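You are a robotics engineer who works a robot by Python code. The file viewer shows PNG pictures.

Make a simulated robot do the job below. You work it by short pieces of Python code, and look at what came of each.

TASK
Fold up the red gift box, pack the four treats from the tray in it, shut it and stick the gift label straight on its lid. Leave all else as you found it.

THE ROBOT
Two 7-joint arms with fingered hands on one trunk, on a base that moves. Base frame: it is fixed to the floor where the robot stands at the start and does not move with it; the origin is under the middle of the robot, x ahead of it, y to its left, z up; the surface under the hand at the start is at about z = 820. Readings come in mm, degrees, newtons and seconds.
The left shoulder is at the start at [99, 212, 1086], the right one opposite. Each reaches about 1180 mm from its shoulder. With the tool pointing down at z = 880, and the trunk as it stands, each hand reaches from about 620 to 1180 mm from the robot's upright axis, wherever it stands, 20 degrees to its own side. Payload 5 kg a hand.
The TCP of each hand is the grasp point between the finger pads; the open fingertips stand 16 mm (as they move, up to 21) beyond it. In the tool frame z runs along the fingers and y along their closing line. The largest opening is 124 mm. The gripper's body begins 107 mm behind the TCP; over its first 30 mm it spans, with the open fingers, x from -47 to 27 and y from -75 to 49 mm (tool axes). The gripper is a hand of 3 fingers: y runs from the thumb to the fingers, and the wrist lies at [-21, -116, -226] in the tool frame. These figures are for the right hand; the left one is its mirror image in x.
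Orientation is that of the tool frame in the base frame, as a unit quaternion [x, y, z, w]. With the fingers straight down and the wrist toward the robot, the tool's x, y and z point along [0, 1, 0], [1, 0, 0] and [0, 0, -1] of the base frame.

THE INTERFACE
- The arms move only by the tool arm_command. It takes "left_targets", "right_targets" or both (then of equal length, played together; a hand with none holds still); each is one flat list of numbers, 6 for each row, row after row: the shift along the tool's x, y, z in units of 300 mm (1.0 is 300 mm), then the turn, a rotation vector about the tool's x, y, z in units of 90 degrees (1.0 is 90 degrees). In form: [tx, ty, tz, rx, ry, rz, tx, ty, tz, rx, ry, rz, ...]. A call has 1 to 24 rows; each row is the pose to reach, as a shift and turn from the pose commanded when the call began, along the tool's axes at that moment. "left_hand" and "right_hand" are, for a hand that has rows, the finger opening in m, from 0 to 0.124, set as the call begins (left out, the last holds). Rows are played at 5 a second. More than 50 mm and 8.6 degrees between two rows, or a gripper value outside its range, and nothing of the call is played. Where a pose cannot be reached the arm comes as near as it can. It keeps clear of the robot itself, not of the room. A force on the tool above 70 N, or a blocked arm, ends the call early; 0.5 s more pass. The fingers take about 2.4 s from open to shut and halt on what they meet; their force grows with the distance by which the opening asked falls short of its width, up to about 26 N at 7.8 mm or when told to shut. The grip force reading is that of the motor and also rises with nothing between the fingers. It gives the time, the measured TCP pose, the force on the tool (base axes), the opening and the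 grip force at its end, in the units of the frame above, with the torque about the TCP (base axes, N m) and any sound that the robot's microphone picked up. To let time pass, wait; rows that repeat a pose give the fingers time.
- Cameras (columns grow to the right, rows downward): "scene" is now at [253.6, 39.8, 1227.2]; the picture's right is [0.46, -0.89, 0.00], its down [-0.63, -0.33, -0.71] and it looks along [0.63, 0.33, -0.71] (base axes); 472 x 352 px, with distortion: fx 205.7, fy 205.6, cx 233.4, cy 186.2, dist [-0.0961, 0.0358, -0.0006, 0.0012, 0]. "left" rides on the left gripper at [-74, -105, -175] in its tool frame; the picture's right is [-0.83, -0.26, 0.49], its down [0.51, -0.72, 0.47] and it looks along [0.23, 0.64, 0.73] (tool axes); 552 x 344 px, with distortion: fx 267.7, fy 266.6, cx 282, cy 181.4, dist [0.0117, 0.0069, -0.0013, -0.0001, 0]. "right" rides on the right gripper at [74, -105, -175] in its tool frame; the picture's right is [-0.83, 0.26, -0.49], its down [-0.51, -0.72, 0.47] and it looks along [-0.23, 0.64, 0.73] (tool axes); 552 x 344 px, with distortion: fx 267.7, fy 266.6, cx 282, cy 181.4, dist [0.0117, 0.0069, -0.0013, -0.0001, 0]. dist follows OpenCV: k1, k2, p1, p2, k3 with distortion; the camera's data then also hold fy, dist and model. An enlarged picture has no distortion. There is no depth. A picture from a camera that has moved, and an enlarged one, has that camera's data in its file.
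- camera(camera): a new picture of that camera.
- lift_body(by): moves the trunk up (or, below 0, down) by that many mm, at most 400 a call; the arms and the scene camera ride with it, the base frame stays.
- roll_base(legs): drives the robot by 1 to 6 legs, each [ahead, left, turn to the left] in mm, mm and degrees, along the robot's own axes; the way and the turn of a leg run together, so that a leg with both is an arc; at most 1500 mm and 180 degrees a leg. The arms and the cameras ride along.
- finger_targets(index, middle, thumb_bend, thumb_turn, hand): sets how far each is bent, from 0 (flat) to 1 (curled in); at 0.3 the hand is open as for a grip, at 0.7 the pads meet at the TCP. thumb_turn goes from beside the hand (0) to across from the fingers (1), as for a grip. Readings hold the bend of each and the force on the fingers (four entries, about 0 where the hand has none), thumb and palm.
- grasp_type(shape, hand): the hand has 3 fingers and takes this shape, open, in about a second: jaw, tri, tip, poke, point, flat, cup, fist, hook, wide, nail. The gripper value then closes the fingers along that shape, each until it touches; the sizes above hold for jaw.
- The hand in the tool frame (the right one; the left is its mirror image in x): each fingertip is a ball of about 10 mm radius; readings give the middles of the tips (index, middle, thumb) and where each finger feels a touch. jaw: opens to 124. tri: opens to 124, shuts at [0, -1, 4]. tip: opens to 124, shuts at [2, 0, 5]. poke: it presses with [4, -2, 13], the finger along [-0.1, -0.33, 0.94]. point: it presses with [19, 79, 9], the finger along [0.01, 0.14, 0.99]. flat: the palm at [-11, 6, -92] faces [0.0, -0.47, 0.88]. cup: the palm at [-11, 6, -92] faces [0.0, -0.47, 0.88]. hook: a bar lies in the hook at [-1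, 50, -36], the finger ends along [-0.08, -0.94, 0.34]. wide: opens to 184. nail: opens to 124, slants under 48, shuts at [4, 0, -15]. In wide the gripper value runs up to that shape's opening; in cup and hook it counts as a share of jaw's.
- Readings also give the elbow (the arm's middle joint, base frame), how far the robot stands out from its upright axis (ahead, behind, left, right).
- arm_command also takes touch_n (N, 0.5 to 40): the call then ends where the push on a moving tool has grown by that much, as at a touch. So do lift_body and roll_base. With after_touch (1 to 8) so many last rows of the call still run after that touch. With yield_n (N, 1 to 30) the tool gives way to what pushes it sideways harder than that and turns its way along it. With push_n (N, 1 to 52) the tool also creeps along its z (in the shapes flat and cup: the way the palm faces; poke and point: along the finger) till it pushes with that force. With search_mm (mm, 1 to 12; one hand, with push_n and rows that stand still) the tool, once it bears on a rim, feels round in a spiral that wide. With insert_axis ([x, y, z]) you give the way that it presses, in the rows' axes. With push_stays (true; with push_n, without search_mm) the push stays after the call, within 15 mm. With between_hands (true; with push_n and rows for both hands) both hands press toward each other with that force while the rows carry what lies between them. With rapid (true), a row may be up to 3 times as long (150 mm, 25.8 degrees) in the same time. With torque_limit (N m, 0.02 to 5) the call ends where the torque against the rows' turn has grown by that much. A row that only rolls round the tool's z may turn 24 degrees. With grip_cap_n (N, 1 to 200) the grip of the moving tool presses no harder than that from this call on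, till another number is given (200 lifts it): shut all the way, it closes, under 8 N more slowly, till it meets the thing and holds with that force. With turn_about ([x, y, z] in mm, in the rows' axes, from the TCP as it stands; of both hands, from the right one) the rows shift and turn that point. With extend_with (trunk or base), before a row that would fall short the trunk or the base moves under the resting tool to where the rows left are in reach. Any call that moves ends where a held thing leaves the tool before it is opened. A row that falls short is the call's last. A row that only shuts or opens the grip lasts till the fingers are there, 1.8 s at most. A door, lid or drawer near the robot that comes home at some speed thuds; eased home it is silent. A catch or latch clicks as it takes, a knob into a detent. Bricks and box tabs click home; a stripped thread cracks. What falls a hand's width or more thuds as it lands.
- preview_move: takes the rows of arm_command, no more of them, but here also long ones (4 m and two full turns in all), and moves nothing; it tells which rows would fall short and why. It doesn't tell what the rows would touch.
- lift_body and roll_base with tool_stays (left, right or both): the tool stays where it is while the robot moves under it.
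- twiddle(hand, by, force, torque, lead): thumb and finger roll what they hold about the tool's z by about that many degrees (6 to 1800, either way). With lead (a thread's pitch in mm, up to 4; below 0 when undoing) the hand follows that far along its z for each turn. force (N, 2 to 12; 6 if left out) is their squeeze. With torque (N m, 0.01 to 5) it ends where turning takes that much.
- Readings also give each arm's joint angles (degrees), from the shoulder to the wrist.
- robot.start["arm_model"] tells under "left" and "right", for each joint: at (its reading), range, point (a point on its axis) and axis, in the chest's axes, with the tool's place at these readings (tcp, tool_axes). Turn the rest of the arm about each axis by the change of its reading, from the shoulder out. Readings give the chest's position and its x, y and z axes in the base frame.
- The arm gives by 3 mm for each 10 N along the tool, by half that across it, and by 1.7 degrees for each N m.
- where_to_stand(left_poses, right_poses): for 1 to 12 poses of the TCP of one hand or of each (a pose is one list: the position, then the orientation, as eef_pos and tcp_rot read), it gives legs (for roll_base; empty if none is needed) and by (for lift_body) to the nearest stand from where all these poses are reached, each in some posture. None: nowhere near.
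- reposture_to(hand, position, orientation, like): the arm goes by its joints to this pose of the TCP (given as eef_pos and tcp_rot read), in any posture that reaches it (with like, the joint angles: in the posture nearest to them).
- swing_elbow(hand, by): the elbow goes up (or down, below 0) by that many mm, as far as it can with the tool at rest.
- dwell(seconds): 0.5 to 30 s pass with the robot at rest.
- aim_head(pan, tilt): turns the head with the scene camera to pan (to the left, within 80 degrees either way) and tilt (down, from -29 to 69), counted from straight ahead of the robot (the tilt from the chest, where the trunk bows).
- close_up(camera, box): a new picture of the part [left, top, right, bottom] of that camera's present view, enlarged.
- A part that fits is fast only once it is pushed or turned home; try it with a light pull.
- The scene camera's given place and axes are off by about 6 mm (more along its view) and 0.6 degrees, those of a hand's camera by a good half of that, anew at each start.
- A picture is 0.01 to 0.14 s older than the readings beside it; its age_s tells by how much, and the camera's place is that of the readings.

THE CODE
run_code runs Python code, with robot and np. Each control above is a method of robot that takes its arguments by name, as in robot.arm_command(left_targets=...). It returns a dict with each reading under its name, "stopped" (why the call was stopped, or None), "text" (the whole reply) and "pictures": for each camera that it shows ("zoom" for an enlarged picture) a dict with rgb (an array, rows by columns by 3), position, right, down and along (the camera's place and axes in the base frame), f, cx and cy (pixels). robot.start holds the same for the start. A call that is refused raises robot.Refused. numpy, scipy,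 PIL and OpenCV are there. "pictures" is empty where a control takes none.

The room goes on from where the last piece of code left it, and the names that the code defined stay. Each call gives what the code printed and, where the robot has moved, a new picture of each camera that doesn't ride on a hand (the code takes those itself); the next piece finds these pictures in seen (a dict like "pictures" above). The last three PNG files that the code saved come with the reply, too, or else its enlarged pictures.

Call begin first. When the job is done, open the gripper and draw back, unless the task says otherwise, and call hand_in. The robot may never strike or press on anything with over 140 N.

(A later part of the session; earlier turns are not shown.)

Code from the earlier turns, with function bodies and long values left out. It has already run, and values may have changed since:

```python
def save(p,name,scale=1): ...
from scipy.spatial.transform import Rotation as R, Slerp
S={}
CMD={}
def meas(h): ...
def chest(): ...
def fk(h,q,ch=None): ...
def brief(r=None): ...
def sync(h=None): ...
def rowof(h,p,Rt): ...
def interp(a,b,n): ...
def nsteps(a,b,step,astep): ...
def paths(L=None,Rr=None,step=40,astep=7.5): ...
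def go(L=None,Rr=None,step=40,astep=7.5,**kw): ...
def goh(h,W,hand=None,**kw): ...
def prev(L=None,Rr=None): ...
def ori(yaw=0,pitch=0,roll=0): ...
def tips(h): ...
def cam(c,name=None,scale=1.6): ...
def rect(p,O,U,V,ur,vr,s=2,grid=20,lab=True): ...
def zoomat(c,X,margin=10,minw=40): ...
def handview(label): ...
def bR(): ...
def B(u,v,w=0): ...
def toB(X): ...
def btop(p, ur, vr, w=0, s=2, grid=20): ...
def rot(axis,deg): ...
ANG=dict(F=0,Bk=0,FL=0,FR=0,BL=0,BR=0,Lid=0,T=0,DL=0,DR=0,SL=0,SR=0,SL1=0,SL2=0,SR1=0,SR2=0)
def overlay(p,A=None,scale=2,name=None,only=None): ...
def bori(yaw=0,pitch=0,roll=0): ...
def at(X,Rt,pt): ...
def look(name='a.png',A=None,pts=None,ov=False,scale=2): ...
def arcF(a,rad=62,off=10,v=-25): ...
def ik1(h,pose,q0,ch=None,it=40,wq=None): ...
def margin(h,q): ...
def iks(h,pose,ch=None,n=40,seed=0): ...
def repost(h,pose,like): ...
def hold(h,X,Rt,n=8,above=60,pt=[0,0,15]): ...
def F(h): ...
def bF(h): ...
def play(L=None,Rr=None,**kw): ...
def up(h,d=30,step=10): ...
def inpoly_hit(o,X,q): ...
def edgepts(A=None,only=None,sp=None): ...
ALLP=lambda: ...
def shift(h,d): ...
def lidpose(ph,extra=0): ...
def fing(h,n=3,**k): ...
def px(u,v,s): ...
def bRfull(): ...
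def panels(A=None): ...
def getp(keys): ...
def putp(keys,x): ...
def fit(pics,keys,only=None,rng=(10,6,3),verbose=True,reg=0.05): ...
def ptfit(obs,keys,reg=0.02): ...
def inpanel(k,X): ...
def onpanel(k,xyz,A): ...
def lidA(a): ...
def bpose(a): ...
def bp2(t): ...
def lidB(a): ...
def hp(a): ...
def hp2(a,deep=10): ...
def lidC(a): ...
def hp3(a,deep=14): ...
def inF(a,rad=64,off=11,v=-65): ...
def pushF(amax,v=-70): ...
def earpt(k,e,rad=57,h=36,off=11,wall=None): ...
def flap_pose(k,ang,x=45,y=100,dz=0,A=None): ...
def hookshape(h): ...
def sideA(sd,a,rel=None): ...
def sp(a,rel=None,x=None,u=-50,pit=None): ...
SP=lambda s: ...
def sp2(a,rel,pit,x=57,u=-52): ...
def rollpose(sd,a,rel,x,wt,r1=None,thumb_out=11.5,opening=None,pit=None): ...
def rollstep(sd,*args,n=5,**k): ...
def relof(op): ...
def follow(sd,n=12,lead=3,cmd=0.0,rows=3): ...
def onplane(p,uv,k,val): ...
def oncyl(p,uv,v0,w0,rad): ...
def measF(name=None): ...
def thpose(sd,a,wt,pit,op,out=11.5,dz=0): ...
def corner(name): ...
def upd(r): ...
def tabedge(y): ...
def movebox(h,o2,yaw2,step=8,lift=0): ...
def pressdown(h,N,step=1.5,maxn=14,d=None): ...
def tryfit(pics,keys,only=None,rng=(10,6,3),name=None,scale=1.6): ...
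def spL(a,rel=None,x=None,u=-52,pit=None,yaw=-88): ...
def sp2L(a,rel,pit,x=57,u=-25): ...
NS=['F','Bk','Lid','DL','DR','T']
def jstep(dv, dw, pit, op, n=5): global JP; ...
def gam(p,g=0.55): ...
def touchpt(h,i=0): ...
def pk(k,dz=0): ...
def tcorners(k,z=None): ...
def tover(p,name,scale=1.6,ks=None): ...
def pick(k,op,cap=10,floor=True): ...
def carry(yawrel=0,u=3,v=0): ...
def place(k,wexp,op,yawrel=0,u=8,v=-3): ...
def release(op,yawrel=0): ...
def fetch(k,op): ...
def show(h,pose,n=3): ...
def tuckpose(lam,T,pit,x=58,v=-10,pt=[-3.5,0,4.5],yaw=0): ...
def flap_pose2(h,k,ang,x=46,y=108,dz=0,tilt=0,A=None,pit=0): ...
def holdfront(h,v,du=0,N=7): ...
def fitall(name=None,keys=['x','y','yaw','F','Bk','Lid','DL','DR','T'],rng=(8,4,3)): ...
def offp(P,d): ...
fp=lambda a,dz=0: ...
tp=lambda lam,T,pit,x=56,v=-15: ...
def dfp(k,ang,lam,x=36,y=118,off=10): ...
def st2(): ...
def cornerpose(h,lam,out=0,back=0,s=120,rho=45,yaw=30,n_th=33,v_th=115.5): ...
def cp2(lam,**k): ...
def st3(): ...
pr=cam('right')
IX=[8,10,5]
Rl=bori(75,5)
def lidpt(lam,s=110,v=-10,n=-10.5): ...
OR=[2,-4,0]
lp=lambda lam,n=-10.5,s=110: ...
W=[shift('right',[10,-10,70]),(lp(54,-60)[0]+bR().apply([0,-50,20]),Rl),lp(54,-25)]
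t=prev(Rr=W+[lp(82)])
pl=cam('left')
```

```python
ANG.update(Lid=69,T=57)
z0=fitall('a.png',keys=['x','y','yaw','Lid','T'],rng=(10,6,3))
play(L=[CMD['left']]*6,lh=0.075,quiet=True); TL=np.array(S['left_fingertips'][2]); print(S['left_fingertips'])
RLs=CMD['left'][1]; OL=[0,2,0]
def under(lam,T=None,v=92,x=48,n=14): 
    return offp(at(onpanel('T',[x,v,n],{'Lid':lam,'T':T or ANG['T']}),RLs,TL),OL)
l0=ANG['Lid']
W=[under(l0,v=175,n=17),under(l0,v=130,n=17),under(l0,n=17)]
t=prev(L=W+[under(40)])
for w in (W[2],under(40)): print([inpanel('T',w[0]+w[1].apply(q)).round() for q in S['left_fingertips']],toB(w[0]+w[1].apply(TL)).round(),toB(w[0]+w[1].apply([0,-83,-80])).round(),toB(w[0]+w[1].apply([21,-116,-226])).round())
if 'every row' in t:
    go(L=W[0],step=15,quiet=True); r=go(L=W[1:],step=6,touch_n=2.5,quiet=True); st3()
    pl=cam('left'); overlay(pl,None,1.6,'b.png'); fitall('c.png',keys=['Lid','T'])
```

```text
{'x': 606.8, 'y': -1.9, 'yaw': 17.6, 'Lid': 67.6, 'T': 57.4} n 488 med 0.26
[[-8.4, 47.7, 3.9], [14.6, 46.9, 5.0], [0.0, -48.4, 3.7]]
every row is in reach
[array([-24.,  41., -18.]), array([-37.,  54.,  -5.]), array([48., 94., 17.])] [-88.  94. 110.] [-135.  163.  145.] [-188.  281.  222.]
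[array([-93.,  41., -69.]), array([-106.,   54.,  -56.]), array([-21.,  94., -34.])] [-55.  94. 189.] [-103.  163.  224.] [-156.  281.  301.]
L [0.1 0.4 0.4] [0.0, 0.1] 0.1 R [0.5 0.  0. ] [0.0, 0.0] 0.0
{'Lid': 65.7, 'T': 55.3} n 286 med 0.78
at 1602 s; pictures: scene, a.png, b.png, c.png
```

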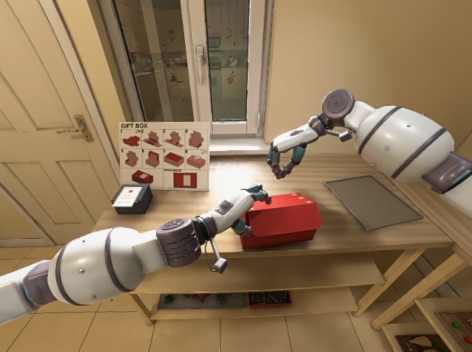

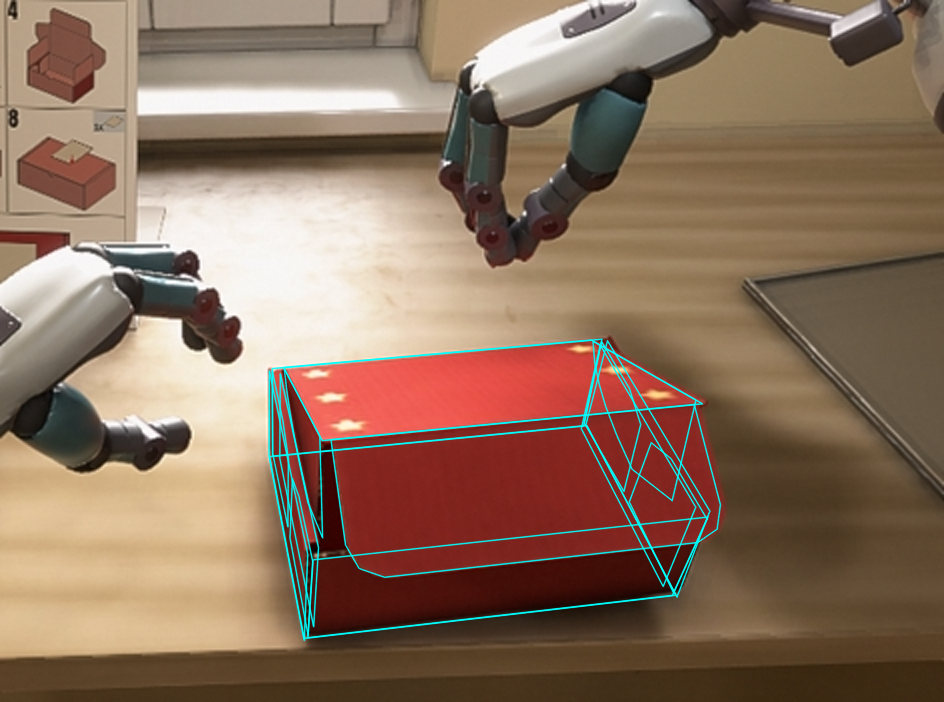

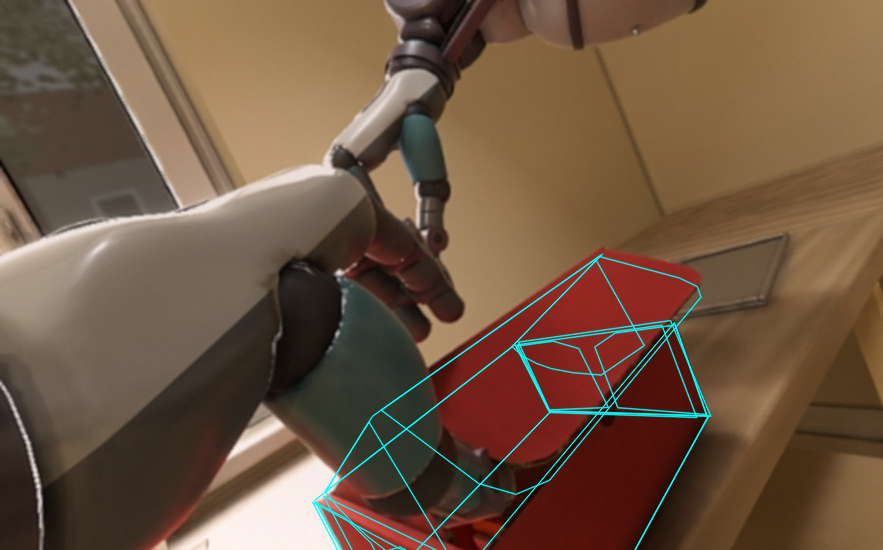

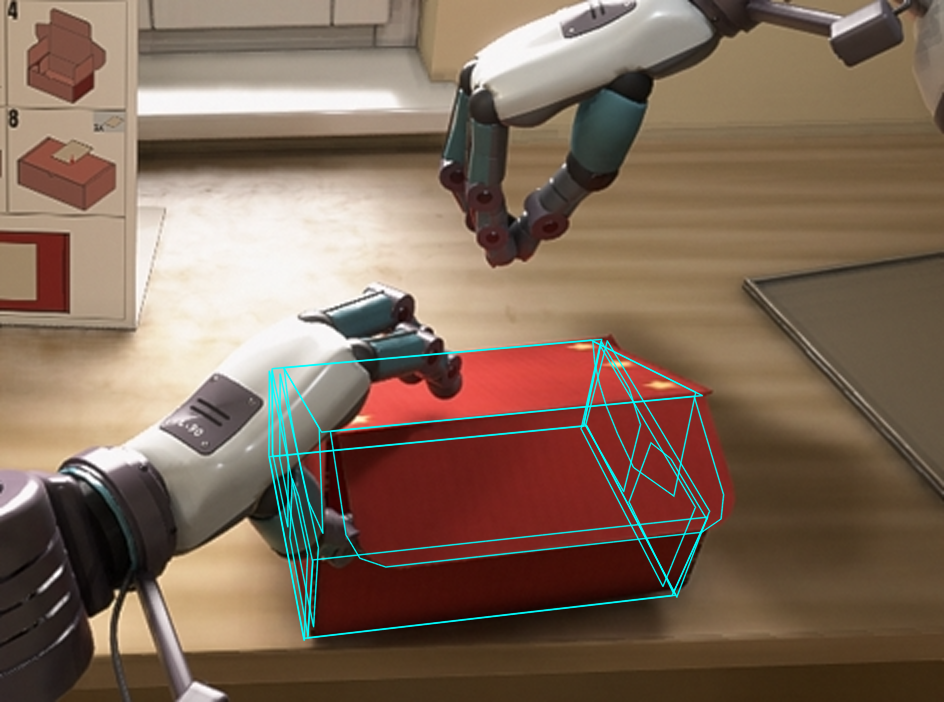

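```python
go(Rr=(B(-60,-170,250),bori(30,10)),step=25,quiet=True)
z0=fitall(keys=['x','y','yaw','Lid','T'],rng=(10,6,3))
for l in (60,54,48,43):
    r=go(L=under(l,v=96,n=15),step=4,quiet=True); print(l,end=' '); st3()
ANG.update(Lid=43); z0=fitall('a.png',keys=['x','y','yaw','Lid','T'],rng=(12,8,4,3))
for l in (50,57):
    r=go(L=under(l,v=98,n=17),step=4,quiet=True); print(l,end=' '); st3()
ANG.update(Lid=52); z0=fitall('b.png',keys=['x','y','yaw','Lid','T'],rng=(12,8,4,3))
```

```text
{'x': 608.1, 'y': -5.0, 'yaw': 18.3, 'Lid': 65.0, 'T': 55.4} n 308 med 0.33
60 L [-1.   0.   0.6] [0.1, 0.0] 0.3 R [-0.7  0.2 -0.3] [0.0, 0.1] 0.0
54 L [ 0.9  1.  -0.5] [0.0, 0.0] 0.8 R [-0.3 -0.1 -1. ] [0.0, 0.1] 0.0
48 L [-0.3  0.6  0.3] [0.0, 0.0] 0.5 R [ 0.3 -0.2  0.1] [0.0, 0.0] 0.0
43 L [-0.3  1.3 -0.7] [0.0, 0.0] 1.1 R [ 0.  -0.6 -0.7] [0.0, 0.0] 0.0
{'x': 608.6, 'y': -5.6, 'yaw': 19.0, 'Lid': 44.7, 'T': 49.4} n 393 med 0.33
50 L [ 0.2  0.3 -0.3] [0.0, 0.1] 0.0 R [ 0.6 -0.1  0.7] [0.1, 0.1] 0.1
57 L [ 0.6  0.3 -0.2] [0.1, 0.2] 0.0 R [0.1 0.4 0.1] [0.1, 0.0] 0.0
{'x': 608.4, 'y': -5.2, 'yaw': 18.8, 'Lid': 56.6, 'T': 27.9} n 226 med 0.51
at 1613 s; pictures: scene, a.png, b.png
```

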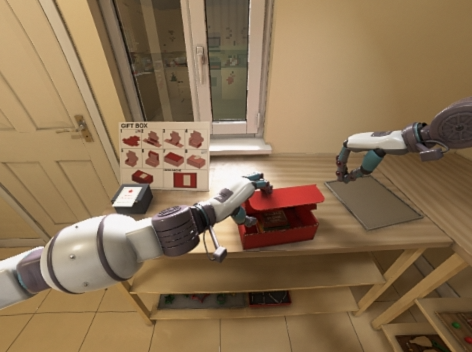

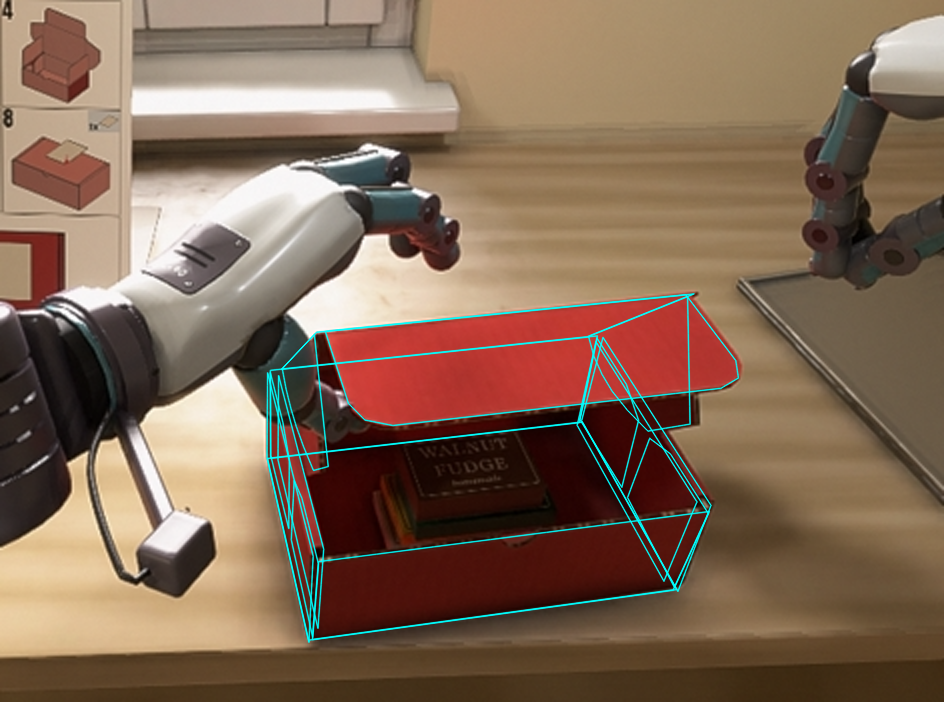

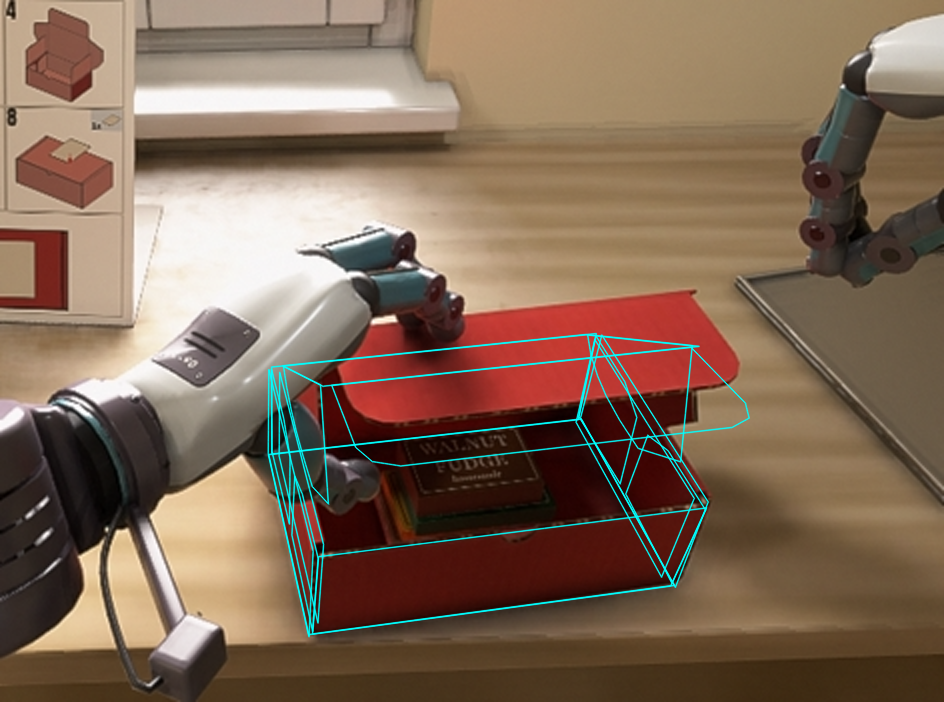

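```python
ANG.update(Lid=45,T=51)
go(L=[shift('left',[-5,60,0]),shift('left',[0,130,30])],step=12,quiet=True); sync('left')
z0=fitall('a.png',keys=['x','y','yaw','Lid','T','Bk','F'],rng=(10,6,3))
Rb=bori(-86,0,0); Rb=R.from_rotvec(bR().apply([0,1,0])*np.radians(9))*Rb
def backp(du=0,w=71,v=0): return at(B(97.5+du,v,w),Rb,[-4,0,4.5])
W=[(B(60,210,190),bori(-70,5)),backp(25,170,60),backp(15,120,0),backp(4)]
t=prev(L=W); print([toB(W[-1][0]+Rb.apply(q)).round() for q in([-8,40,5],[0,-40,4],[-31,50,-55],[21,-116,-226])],W[1][0]+Rb.apply([21,-116,-226]))
if 'every row' in t:
    go(L=W[:3],lh=0.06,step=20,quiet=True); r=go(L=W[3],step=6,touch_n=2.5); print(toB(tips('left')))
    pl=cam('left'); overlay(pl,None,1.6,'b.png'); pr=cam('right'); tryfit([pr],['x','y','yaw','Lid','T'],only=NS+['SL','SR'],name='c.png')
```

```text
{'x': 608.5, 'y': -4.5, 'yaw': 19.2, 'Lid': 39.7, 'T': 50.8, 'Bk': 91.1, 'F': 88.6} n 477 med 0.15
every row is in reach
[array([100., -40.,  71.]), array([103.,  40.,  71.]), array([ 88., -52., 133.]), array([154., 117., 296.])] [ 715.6  220.7 1217. ]
l p=[708.4  32.7 896.7] F=[-0.5  0.5  0.1] w=60.1 ff=[0.0, 0.1, 0.0, 0.0, 0.0, 0.1] q=[105, 22, -83, 68, 104, -60, -31]
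r p=[ 599.2 -180.8 1072.6] F=[-0.1  0.6  0.4] w=0.0 ff=[0.0, 0.0, 0.0, 0.0, 0.1, 0.1] q=[98, 69, -62, 114, 88, -54, 0]
  > left joints allow a turn about the tool's z of: [60.0, -180.0]
[[100.3 -36.7  71.3]
 [123.6 -36.5  66.7]
 [103.3  43.   72. ]]
{'x': 612.0, 'y': -9.0, 'yaw': 18.5, 'Lid': 39.4, 'T': 51.3} n 443 med 0.23
  offset in box frame [ 1.8 -5.5  0. ]
at 1623 s; pictures: scene, a.png, b.png, c.png
```

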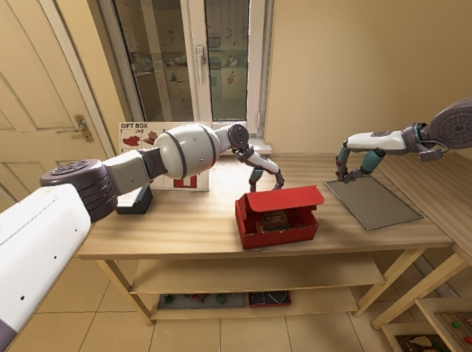

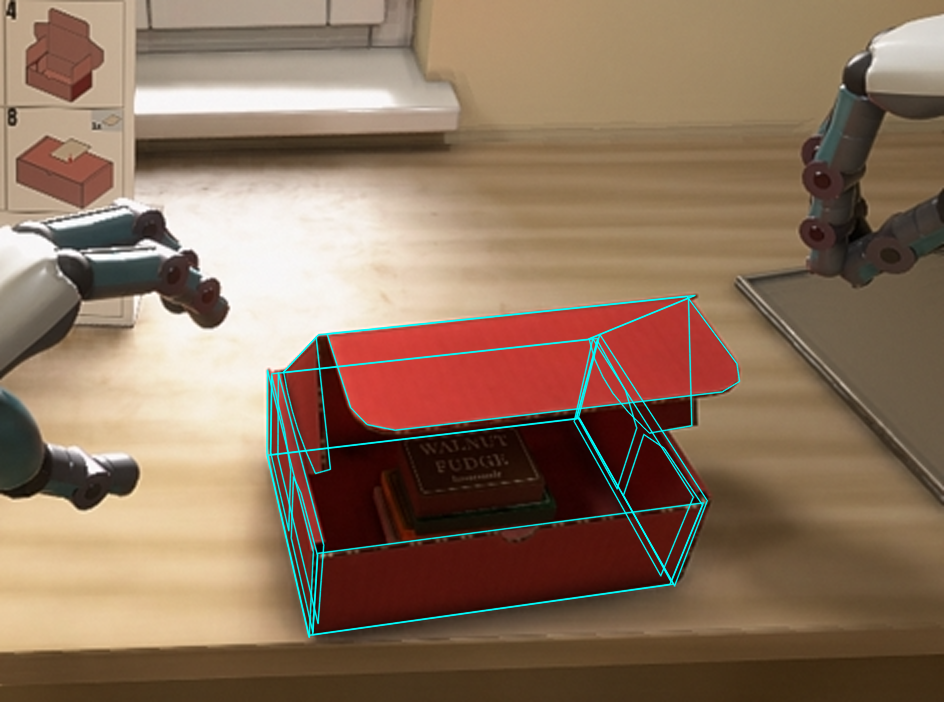

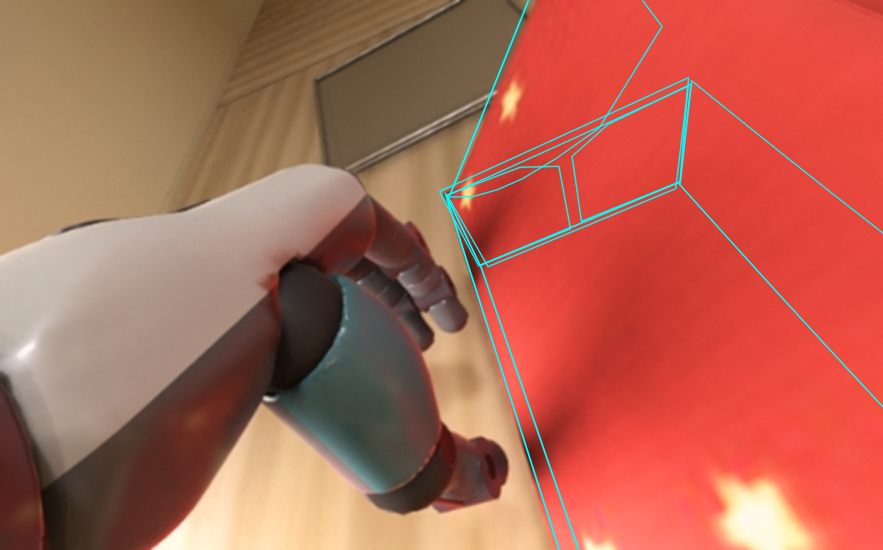

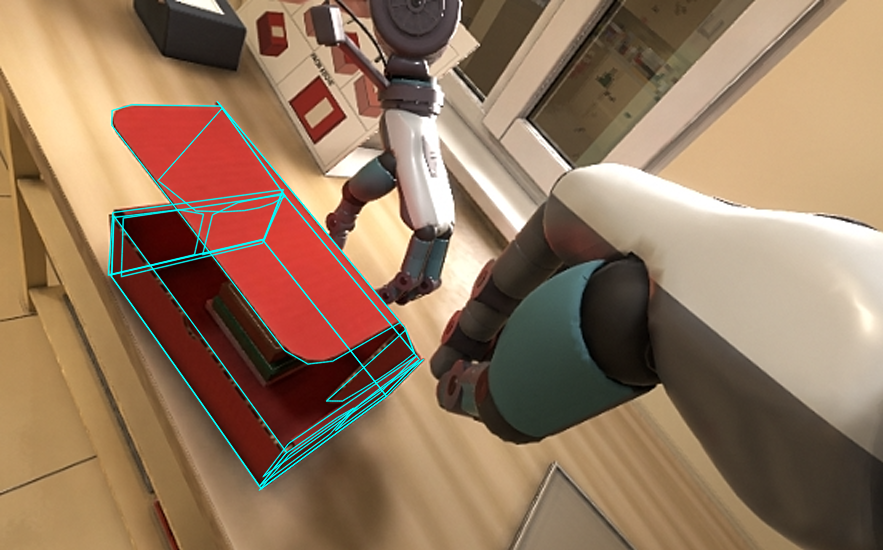

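```python
for uv in((550,549),(500,388),(449,205)): print(onplane(pl,px(*uv,1.6),2,83).round(1))
z0=fitall(keys=['x','y','yaw','Lid','T','Bk','F'],rng=(6,4,3))
tryfit([pl],['x','y','yaw'],only=['Lid'],rng=(14,8,4));
for i in range(10):
    r=go(L=shift('left',[-1.5,0,0]),quiet=True); print(toB(tips('left'))[[0,2]].round().tolist(),S['left_finger forces'],bF('left'))
    if max(S['left_finger forces'])>0.45: break
pl=cam('left'); overlay(pl,None,1.6,'b.png');
for uv in((550,549),(500,388),(449,205)): pass
```

```text
[79.7 83.3 83. ]
[79.8 20.8 83. ]
[  76.6 -105.3   83. ]
{'x': 608.4, 'y': -4.4, 'yaw': 19.2, 'Lid': 39.8, 'T': 50.6, 'Bk': 91.0, 'F': 88.7} n 480 med 0.11
{'x': 607.5, 'y': 1.4, 'yaw': 18.7} n 53 med 0.02
  offset in box frame [1.1 5.8 0. ]
[[100.0, -38.0, 70.0], [103.0, 42.0, 71.0]] [0.1, 0.0, 0.0, 0.1, 0.0, 0.0] [-0.3  1.3  0.3]
[[97.0, -39.0, 71.0], [100.0, 41.0, 72.0]] [0.0, 0.0, 0.0, 0.0, 0.0, 0.1] [-0.3 -0.3  0. ]
[[98.0, -37.0, 71.0], [101.0, 42.0, 72.0]] [0.0, 0.0, 0.1, 0.0, 0.0, 0.1] [-0.  -0.4 -0.5]
[[95.0, -37.0, 70.0], [98.0, 43.0, 71.0]] [0.1, 0.1, 0.0, 0.1, 0.0, 0.0] [-1.  -0.1 -0.3]
[[94.0, -37.0, 71.0], [97.0, 43.0, 71.0]] [0.0, 0.0, 0.0, 0.0, 0.0, 0.0] [0.3 0.2 0.1]
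[[93.0, -39.0, 70.0], [96.0, 40.0, 71.0]] [0.0, 0.0, 0.0, 0.0, 0.0, 0.0] [ 0.2 -0.1  0. ]
[[90.0, -38.0, 70.0], [93.0, 42.0, 71.0]] [0.2, 0.0, 0.0, 0.0, 0.0, 0.0] [ 1.3 -0.6 -0.3]
[[88.0, -40.0, 70.0], [92.0, 41.0, 71.0]] [0.6, 0.0, 0.0, 0.0, 0.1, 0.0] [ 0.5 -0.6  0.7]
at 1627 s; pictures: scene, b.png
```

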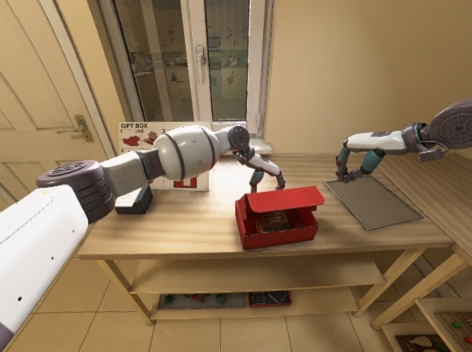

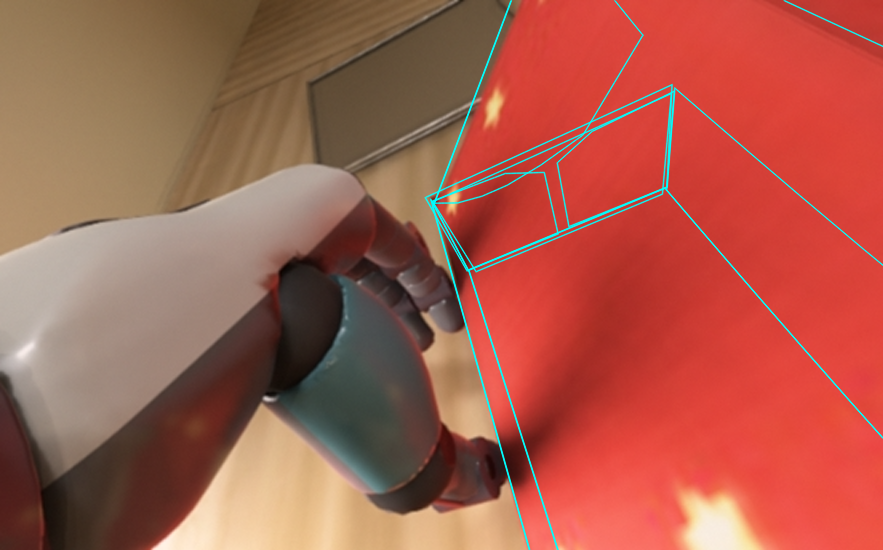

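```python
OR=[1.5,-5,0]
def tk(lam,T,x=43,off=10.5,v=0,pit=None):
    lv=lam+ANG['Bk']-90
    Rt=bori(0,lv-34.4 if pit is None else pit)
    return offp(at(onpanel('T',[x,v,-off],{'Lid':lam,'T':T}),Rt,[0,-32.5,4.5]),OR)
l0=ANG['Lid']; T0=ANG['T']
W=[(B(-50,-60,270),bori(10,6)),tk(l0,T0,off=45),tk(l0,T0,off=16)]
t=prev(Rr=W+[tk(44,112),tk(68,112)])
for w in (tk(44,112),tk(68,112)): show('right',w,2)
if 'every row' in t:
    go(Rr=W[:2],rh=0.045,step=20,quiet=True); r=go(Rr=W[2],step=6,quiet=True); print(S['right_fingertips'])
    for l,T in((l0,T0+3),(l0,62),(l0+1,72),(l0+2,82)):
        r=go(Rr=tk(l,T),step=3,quiet=True); print(T,end=' '); st3()
    ANG.update(Lid=l,T=T)
    z0=fitall('a.png',keys=['x','y','yaw','Lid','T'],rng=(12,8,4,3)); pr=cam('right'); overlay(pr,None,1.6,'b.png')
```

```text
every row is in reach
   [(20, [133, 49, -115, 124, -138, 56, -99]), (20, [83, 46, -56, 124, -143, 79, -129])]
   [(12, [100, 57, -97, 132, -7, -62, 91]), (12, [74, 56, -68, 132, -4, -60, 74])]
[[7.4, 31.8, 4.4], [-16.3, 32.1, 4.2], [0.1, -32.5, 3.7]]
53.59280232360186 L [0.4 1.1 0.1] [0.3, 0.0] 0.1 R [ 0.1 -0.3  0.9] [0.0, 0.1] 0.3
62 L [ 0.2 -0.1  0.8] [0.2, 0.0] 0.1 R [-1.4 -0.3  0.1] [0.1, 0.1] 0.3
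72 L [ 0.7 -0.2 -0.1] [0.3, 0.0] 0.1 R [-0.7 -0.3  0. ] [0.0, 0.1] 0.9
82 L [ 0.2 -0.5  0.7] [0.8, 0.0] 0.0 R [-1.2 -0.8  1.9] [0.0, 0.1] 1.4
{'x': 605.3, 'y': -5.6, 'yaw': 18.2, 'Lid': 46.3, 'T': 77.1} n 406 med 0.58
at 1635 s; pictures: scene, a.png, b.png
```

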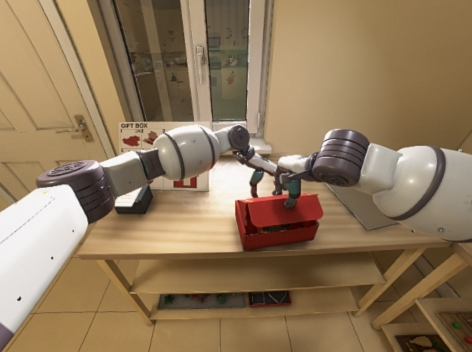

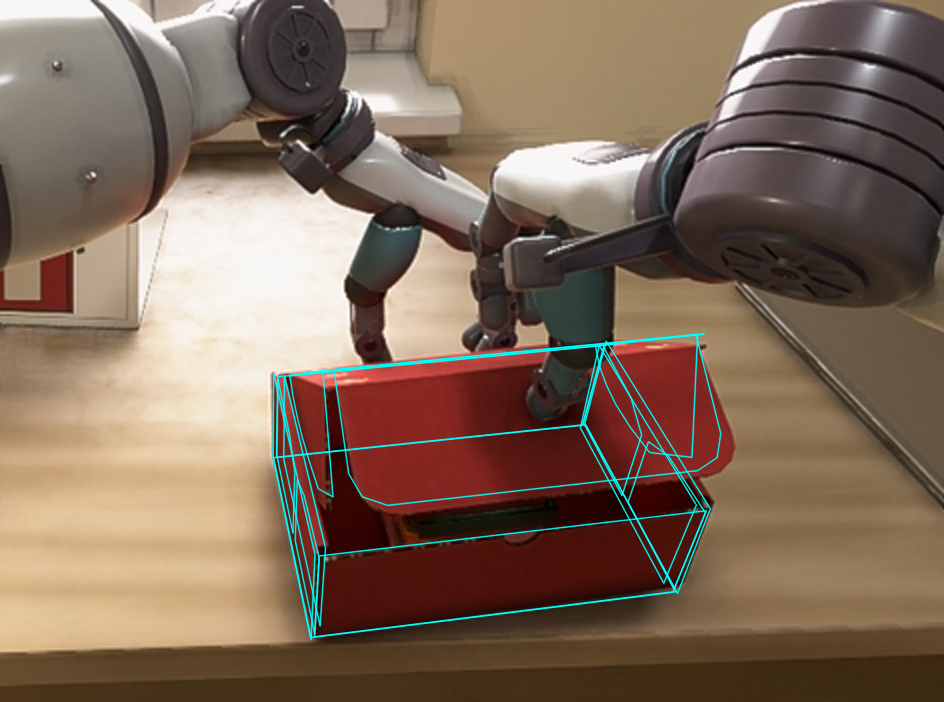

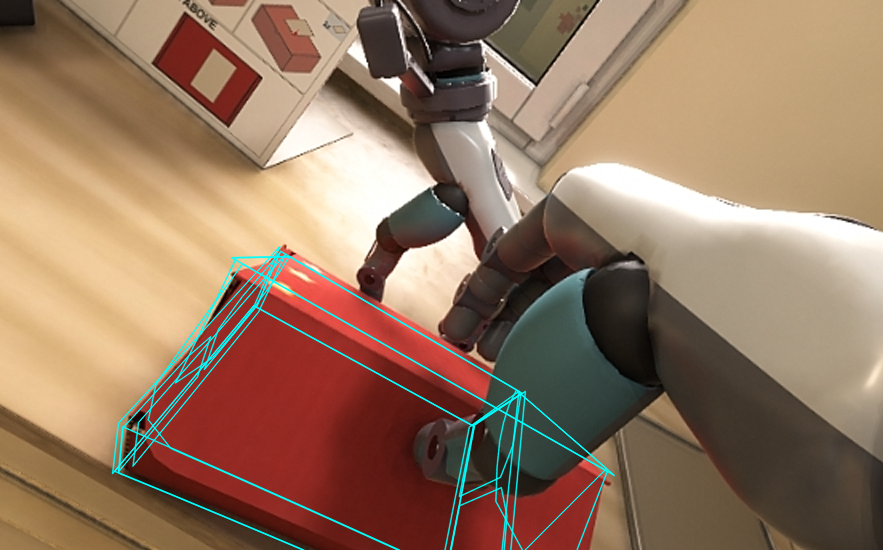

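```python
ANG.update(Lid=49,T=68)
fit([z0],['x','y','yaw','Lid','T'],only=NS+['SL','SR'],rng=(8,5,3)); overlay(z0,None,2,'a.png')
tryfit([pr],['x','y','Lid','T'],only=NS+['SL'],name='b.png',rng=(10,6,3))
th=tips('right')[2]-bR().apply(OR); print(inpanel('T',th).round(1),S['right_touch'],S['right_fingertips'],[inpanel('Lid',t-bR().apply(OR)).round() for t in tips('right')])
pl=cam('left'); overlay(pl,None,1.6,'c.png');
```

```text
{'x': 606.6, 'y': -5.1, 'yaw': 18.5, 'Lid': 49.8, 'T': 61.2} n 529 med 0.41
{'x': 610.6, 'y': -6.0, 'Lid': 49.7, 'T': 60.1} n 278 med 0.24
  offset in box frame [ 3.5 -2.1  0. ]
[ 25.6   0.5 -10. ] [None, None, [5.2, -39.2, 15.5]] [[7.4, 31.8, 4.4], [-16.1, 32.9, 4.7], [0.6, -33.6, 4.2]] [array([131.,   8., -30.]), array([130., -15., -31.]), array([176.,   0.,  18.])]
at 1635 s; pictures: a.png, b.png, c.png
```

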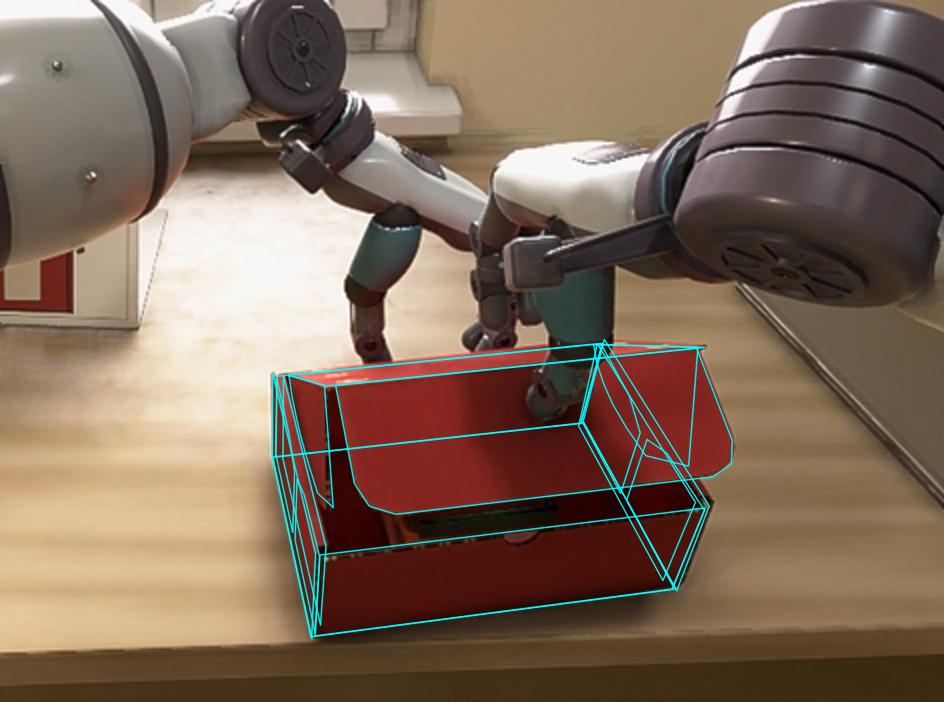

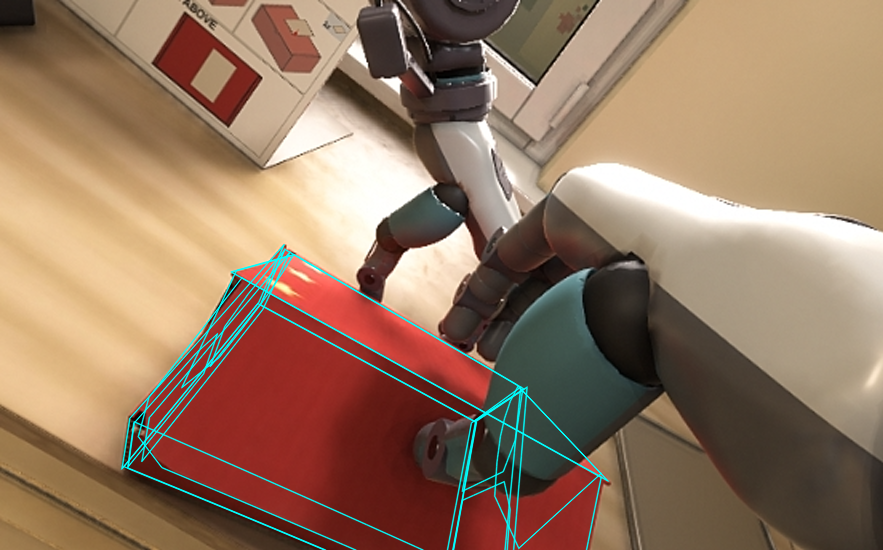

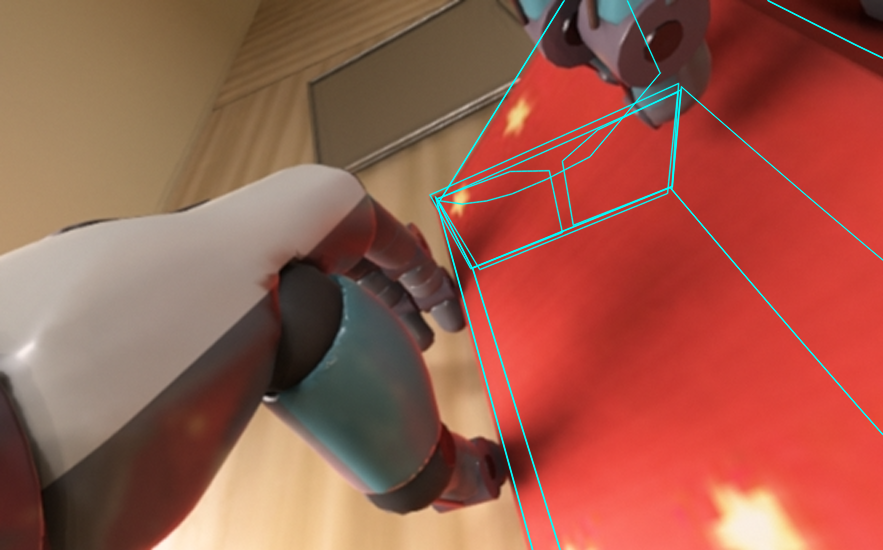

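```python
OR=[2.5,-4,0]
def tk(lam,T,x=51,off=10.5,v=0,dp=0):
    lv=lam+ANG['Bk']-90
    Rt=bori(0,lv-40.5+dp)
    return offp(at(onpanel('T',[x,v,-off],{'Lid':lam,'T':T}),Rt,[0,-40,4.5]),OR)
go(Rr=shift('right',[-10,0,22]),step=6,quiet=True); play(Rr=[CMD['right']]*4,rh=0.06,quiet=True); print(S['right_fingertips'])
ANG.update(Lid=48,T=54); z0=fitall(keys=['x','y','yaw','Lid','T'],rng=(10,6,3))
l0=ANG['Lid']; T0=ANG['T']
r=go(Rr=[tk(l0,T0,off=22,dp=-3),tk(l0,T0,off=12,dp=-3)],step=6,quiet=True)
for l,T,dp in((l0,62,-3),(l0,72,-1),(l0,82,1),(l0,92,2)):
    r=go(Rr=tk(l,T,dp=dp),step=3,quiet=True); print(T,end=' '); st3(); print('    ',S['right_touch'])
ANG.update(Lid=l+2,T=T-6)
z0=fitall('a.png',keys=['x','y','yaw','Lid','T'],rng=(12,8,4,3)); pr=cam('right'); overlay(pr,None,1.6,'b.png')
print(inpanel('T',tips('right')[2]-bR().apply(OR)).round(1),[inpanel('Lid',t-bR().apply(OR)).round() for t in tips('right')])
```

```text
[[7.9, 38.5, 5.6], [-16.1, 38.9, 5.2], [-0.4, -40.8, 4.3]]
{'x': 607.0, 'y': -5.2, 'yaw': 18.6, 'Lid': 49.6, 'T': 60.1} n 524 med 0.45
62 L [ 0.4  0.3 -0.2] [0.2, 0.0] 0.0 R [ 0.3  0.1 -0.7] [0.0, 0.0] 0.4
     [None, None, [3.3, -44.4, 14.8]]
72 L [ 0.3 -0.4  0.2] [0.7, 0.0] 0.0 R [-0.4 -0.2  1.2] [0.0, 0.0] 1.4
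     [None, None, [1.3, -39.8, 12.6]]
82 L [ 1.5 -0.3  0.6] [1.0, 0.1] 0.1 R [-1.4  0.3  1. ] [0.0, 0.0] 2.4
     [None, None, [0.1, -36.8, 11.8]]
92 L [ 1.8 -0.4 -0.1] [1.2, 0.0] 0.5 R [-3.8 -0.9  1.5] [0.1, 0.0] 3.2
     [None, None, [0.1, -35.7, 10.4]]
{'x': 606.2, 'y': -5.1, 'yaw': 18.2, 'Lid': 52.1, 'T': 83.2} n 479 med 0.44
[44.1  0.9 -8.2] [array([112.,   9., -15.]), array([112., -15., -15.]), array([168.,   1.,  43.])]
at 1644 s; pictures: scene, a.png, b.png
```

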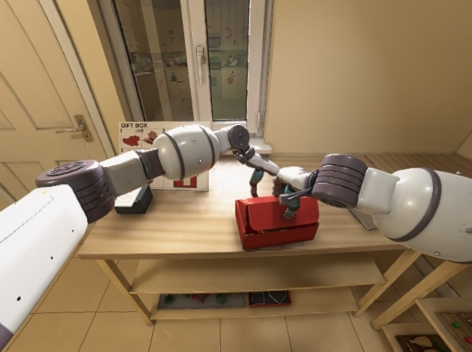

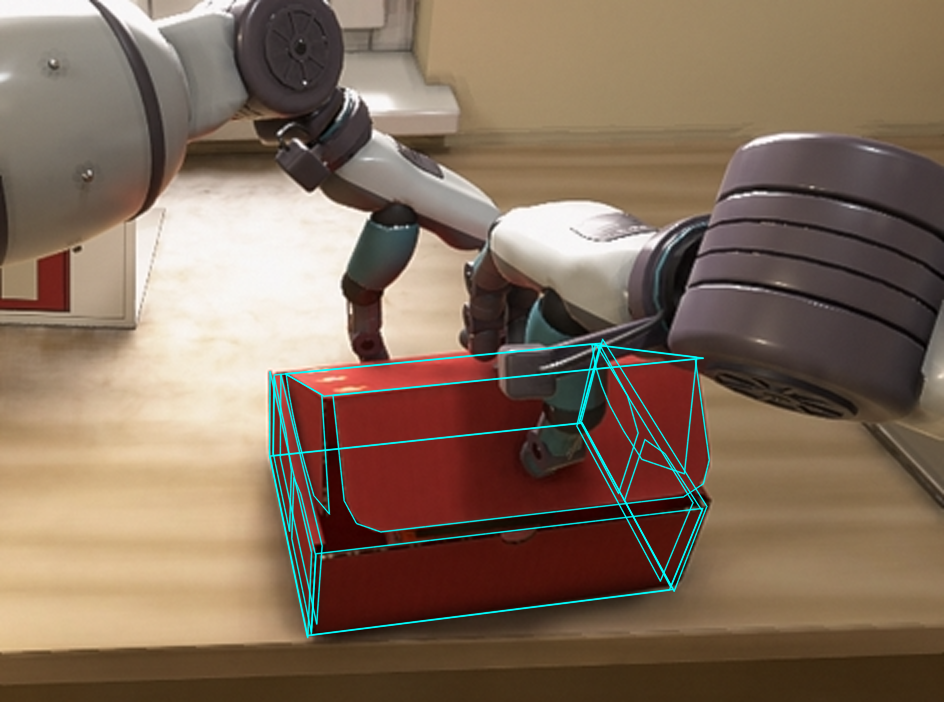

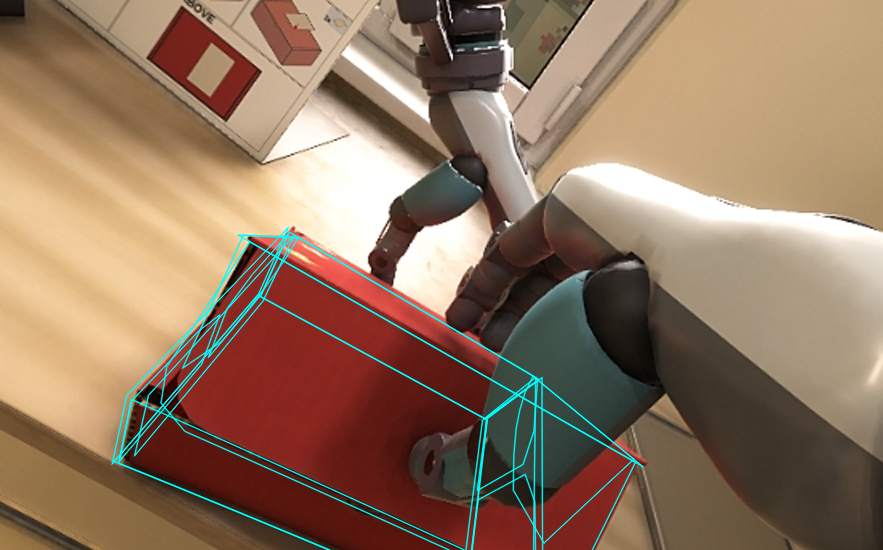

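```python
for l,T,dp in((52,94,-1),(52,102,-3),(52,110,-5),(52,117,-6)):
    r=go(Rr=tk(l,T,x=44,off=8,dp=dp),step=3,quiet=True); print(T,end=' '); st3(); print('    ',S['right_touch'])
ANG.update(Lid=52,T=108)
z0=fitall('a.png',keys=['x','y','yaw','Lid','T','Bk','F'],rng=(10,6,4,3)); pr=cam('right'); overlay(pr,None,1.6,'b.png')
print(inpanel('T',tips('right')[2]-bR().apply(OR)).round(1),[inpanel('Lid',t-bR().apply(OR)).round() for t in tips('right')])
def tipinfo():
    P,Fr=panels(); hinge=toB(Fr['Lid'][0]); tip=toB(onpanel('T',[77,0,-1.5],{})); wall=toB(onpanel('F',[82,0,1.5],{}))
    print('tip',tip.round(1),'r',np.hypot(*(tip-hinge)[[0,2]]).round(1),'wall r',np.hypot(*(wall-hinge)[[0,2]]).round(1))
tipinfo()
p=zoomat('right',[B(-85,122,82),B(-85,20,82),B(-40,122,150),B(-40,20,150),B(-85,122,40)],4); save(gam(p,0.7),'c.png',1.7)
```

```text
94 L [1.3 0.5 0. ] [0.9, 0.0] 0.6 R [-4.3  0.1  0.7] [0.1, 0.1] 4.1
     [None, None, [-1.2, -35.0, 10.2]]
102 L [ 2.5 -0.6  0.8] [1.6, 0.1] 1.0 R [-2.8 -0.9  1.6] [0.0, 0.1] 3.6
     [None, None, [0.0, -34.0, 9.2]]
110 L [ 4.   0.8 -0.3] [1.6, 0.0] 1.7 R [-3.5  0.1  1.3] [0.0, 0.0] 4.4
     [None, None, [0.9, -34.2, 7.7]]
117 L [ 3.8 -0.6  0.9] [2.2, 0.1] 1.6 R [-4.2  0.2  1.6] [0.0, 0.1] 4.9
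     [None, None, [0.6, -33.1, 6.6]]
{'x': 608.3, 'y': -4.4, 'yaw': 18.6, 'Lid': 55.2, 'T': 108.7, 'Bk': 89.7, 'F': 89.0} n 536 med 0.07
[40.8 -0.1 -9.7] [array([ 90.,   8., -10.]), array([ 91., -16., -11.]), array([151.,  -0.,  42.])]
tip [-70.7   0.   97.3] r 150.4 wall r 157.3
at 1648 s; pictures: scene, a.png, b.png, c.png
```

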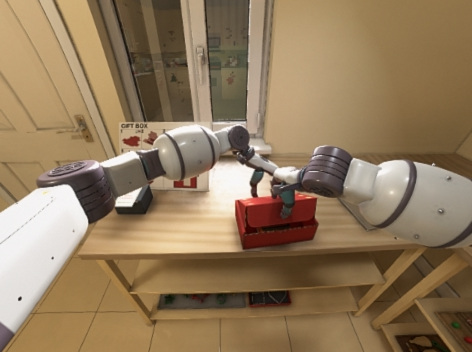

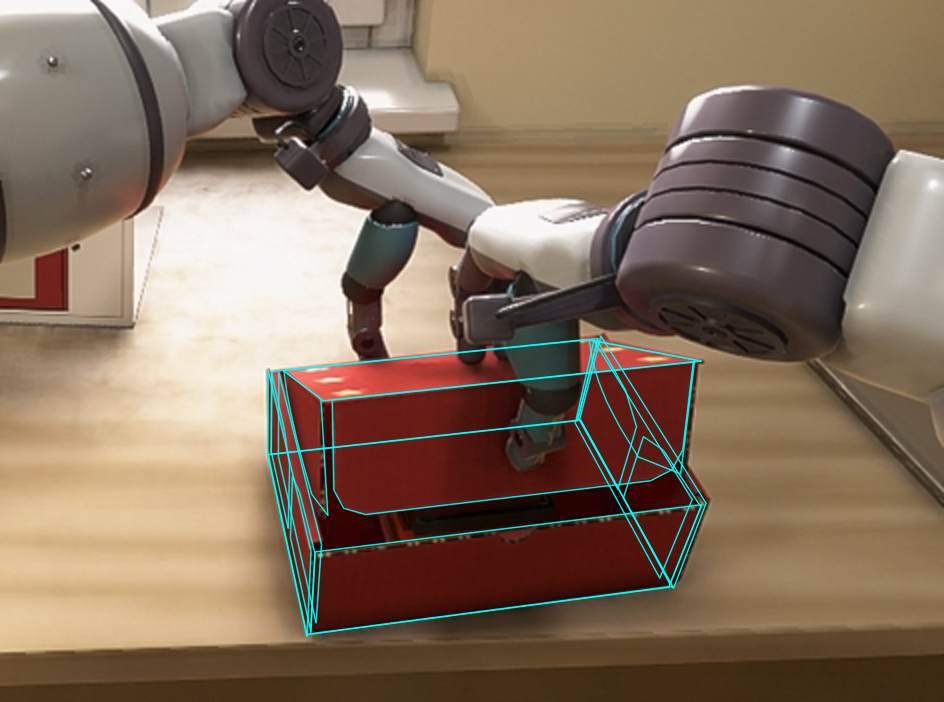

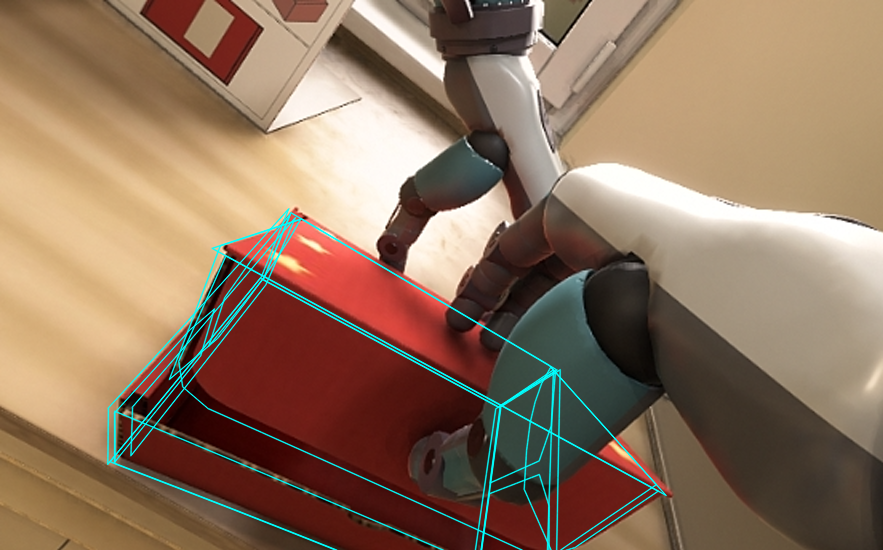

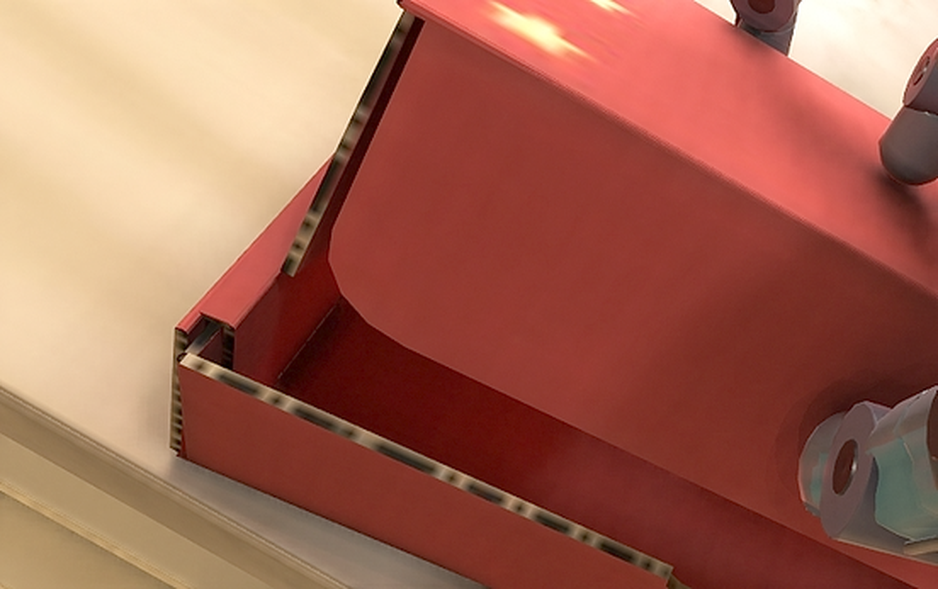

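```python
def abouthinge(P,deg):
    o=onpanel('Lid',[0,0,0],{})+bR().apply(OR); dR=R.from_rotvec(-bR().apply([0,1,0])*np.radians(deg))
    return (o+dR.apply(P[0]-o),dR*P[1])
P0=shift('right',[1.5,0,0])
for d in (3,6,9,12,14):
    r=go(Rr=abouthinge(P0,d),step=3,quiet=True); print(d,end=' '); st3(); print('    ',S['right_touch'])
    if np.linalg.norm(F('right'))>11 or r['stopped']: break
ANG.update(Lid=55+d-1)
z0=fitall('a.png',keys=['x','y','yaw','Lid','T'],rng=(8,4,3)); tipinfo()
p=zoomat('right',[B(-85,122,82),B(-85,20,82),B(-40,122,150),B(-40,20,150),B(-85,122,40)],4); save(gam(p,0.7),'c.png',1.7)
z=zoomat('scene',[B(-90,140,0),B(-90,-140,0),B(90,140,100),B(90,-140,100)],2); save(gam(z,0.7),'b.png',2)
```

```text
3 L [ 4.  -0.3 -0.1] [2.7, 0.0] 1.7 R [-4.7  0.   2. ] [0.0, 0.1] 5.0
     [None, None, [-0.7, -33.3, 5.6]]
6 L [ 4.4 -0.   0.6] [3.0, 0.0] 1.6 R [-4.2 -0.3  2.1] [0.0, 0.1] 4.2
     [None, None, [-0.1, -31.8, 6.4]]
9 L [ 4.3 -0.2  0. ] [2.4, 0.0] 1.8 R [-4.3  0.7  1.7] [0.0, 0.0] 3.2
     [None, None, [0.4, -32.4, 6.2]]
12 L [ 4.1 -0.   0.9] [2.6, 0.0] 1.7 R [-3.3  0.4  1. ] [0.2, 0.0] 3.0
     [None, None, [-0.5, -32.1, 6.5]]
14 L [ 4.3  0.  -0.1] [2.0, 0.1] 1.9 R [-2.8 -0.3  1.5] [0.0, 0.2] 3.4
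     [None, None, [-0.2, -31.8, 6.2]]
{'x': 608.6, 'y': -4.0, 'yaw': 18.4, 'Lid': 68.0, 'T': 107.5} n 349 med 0.05
tip [-72.   0.  64.] r 152.0 wall r 157.3
at 1653 s; pictures: scene, a.png, c.png, b.png
```

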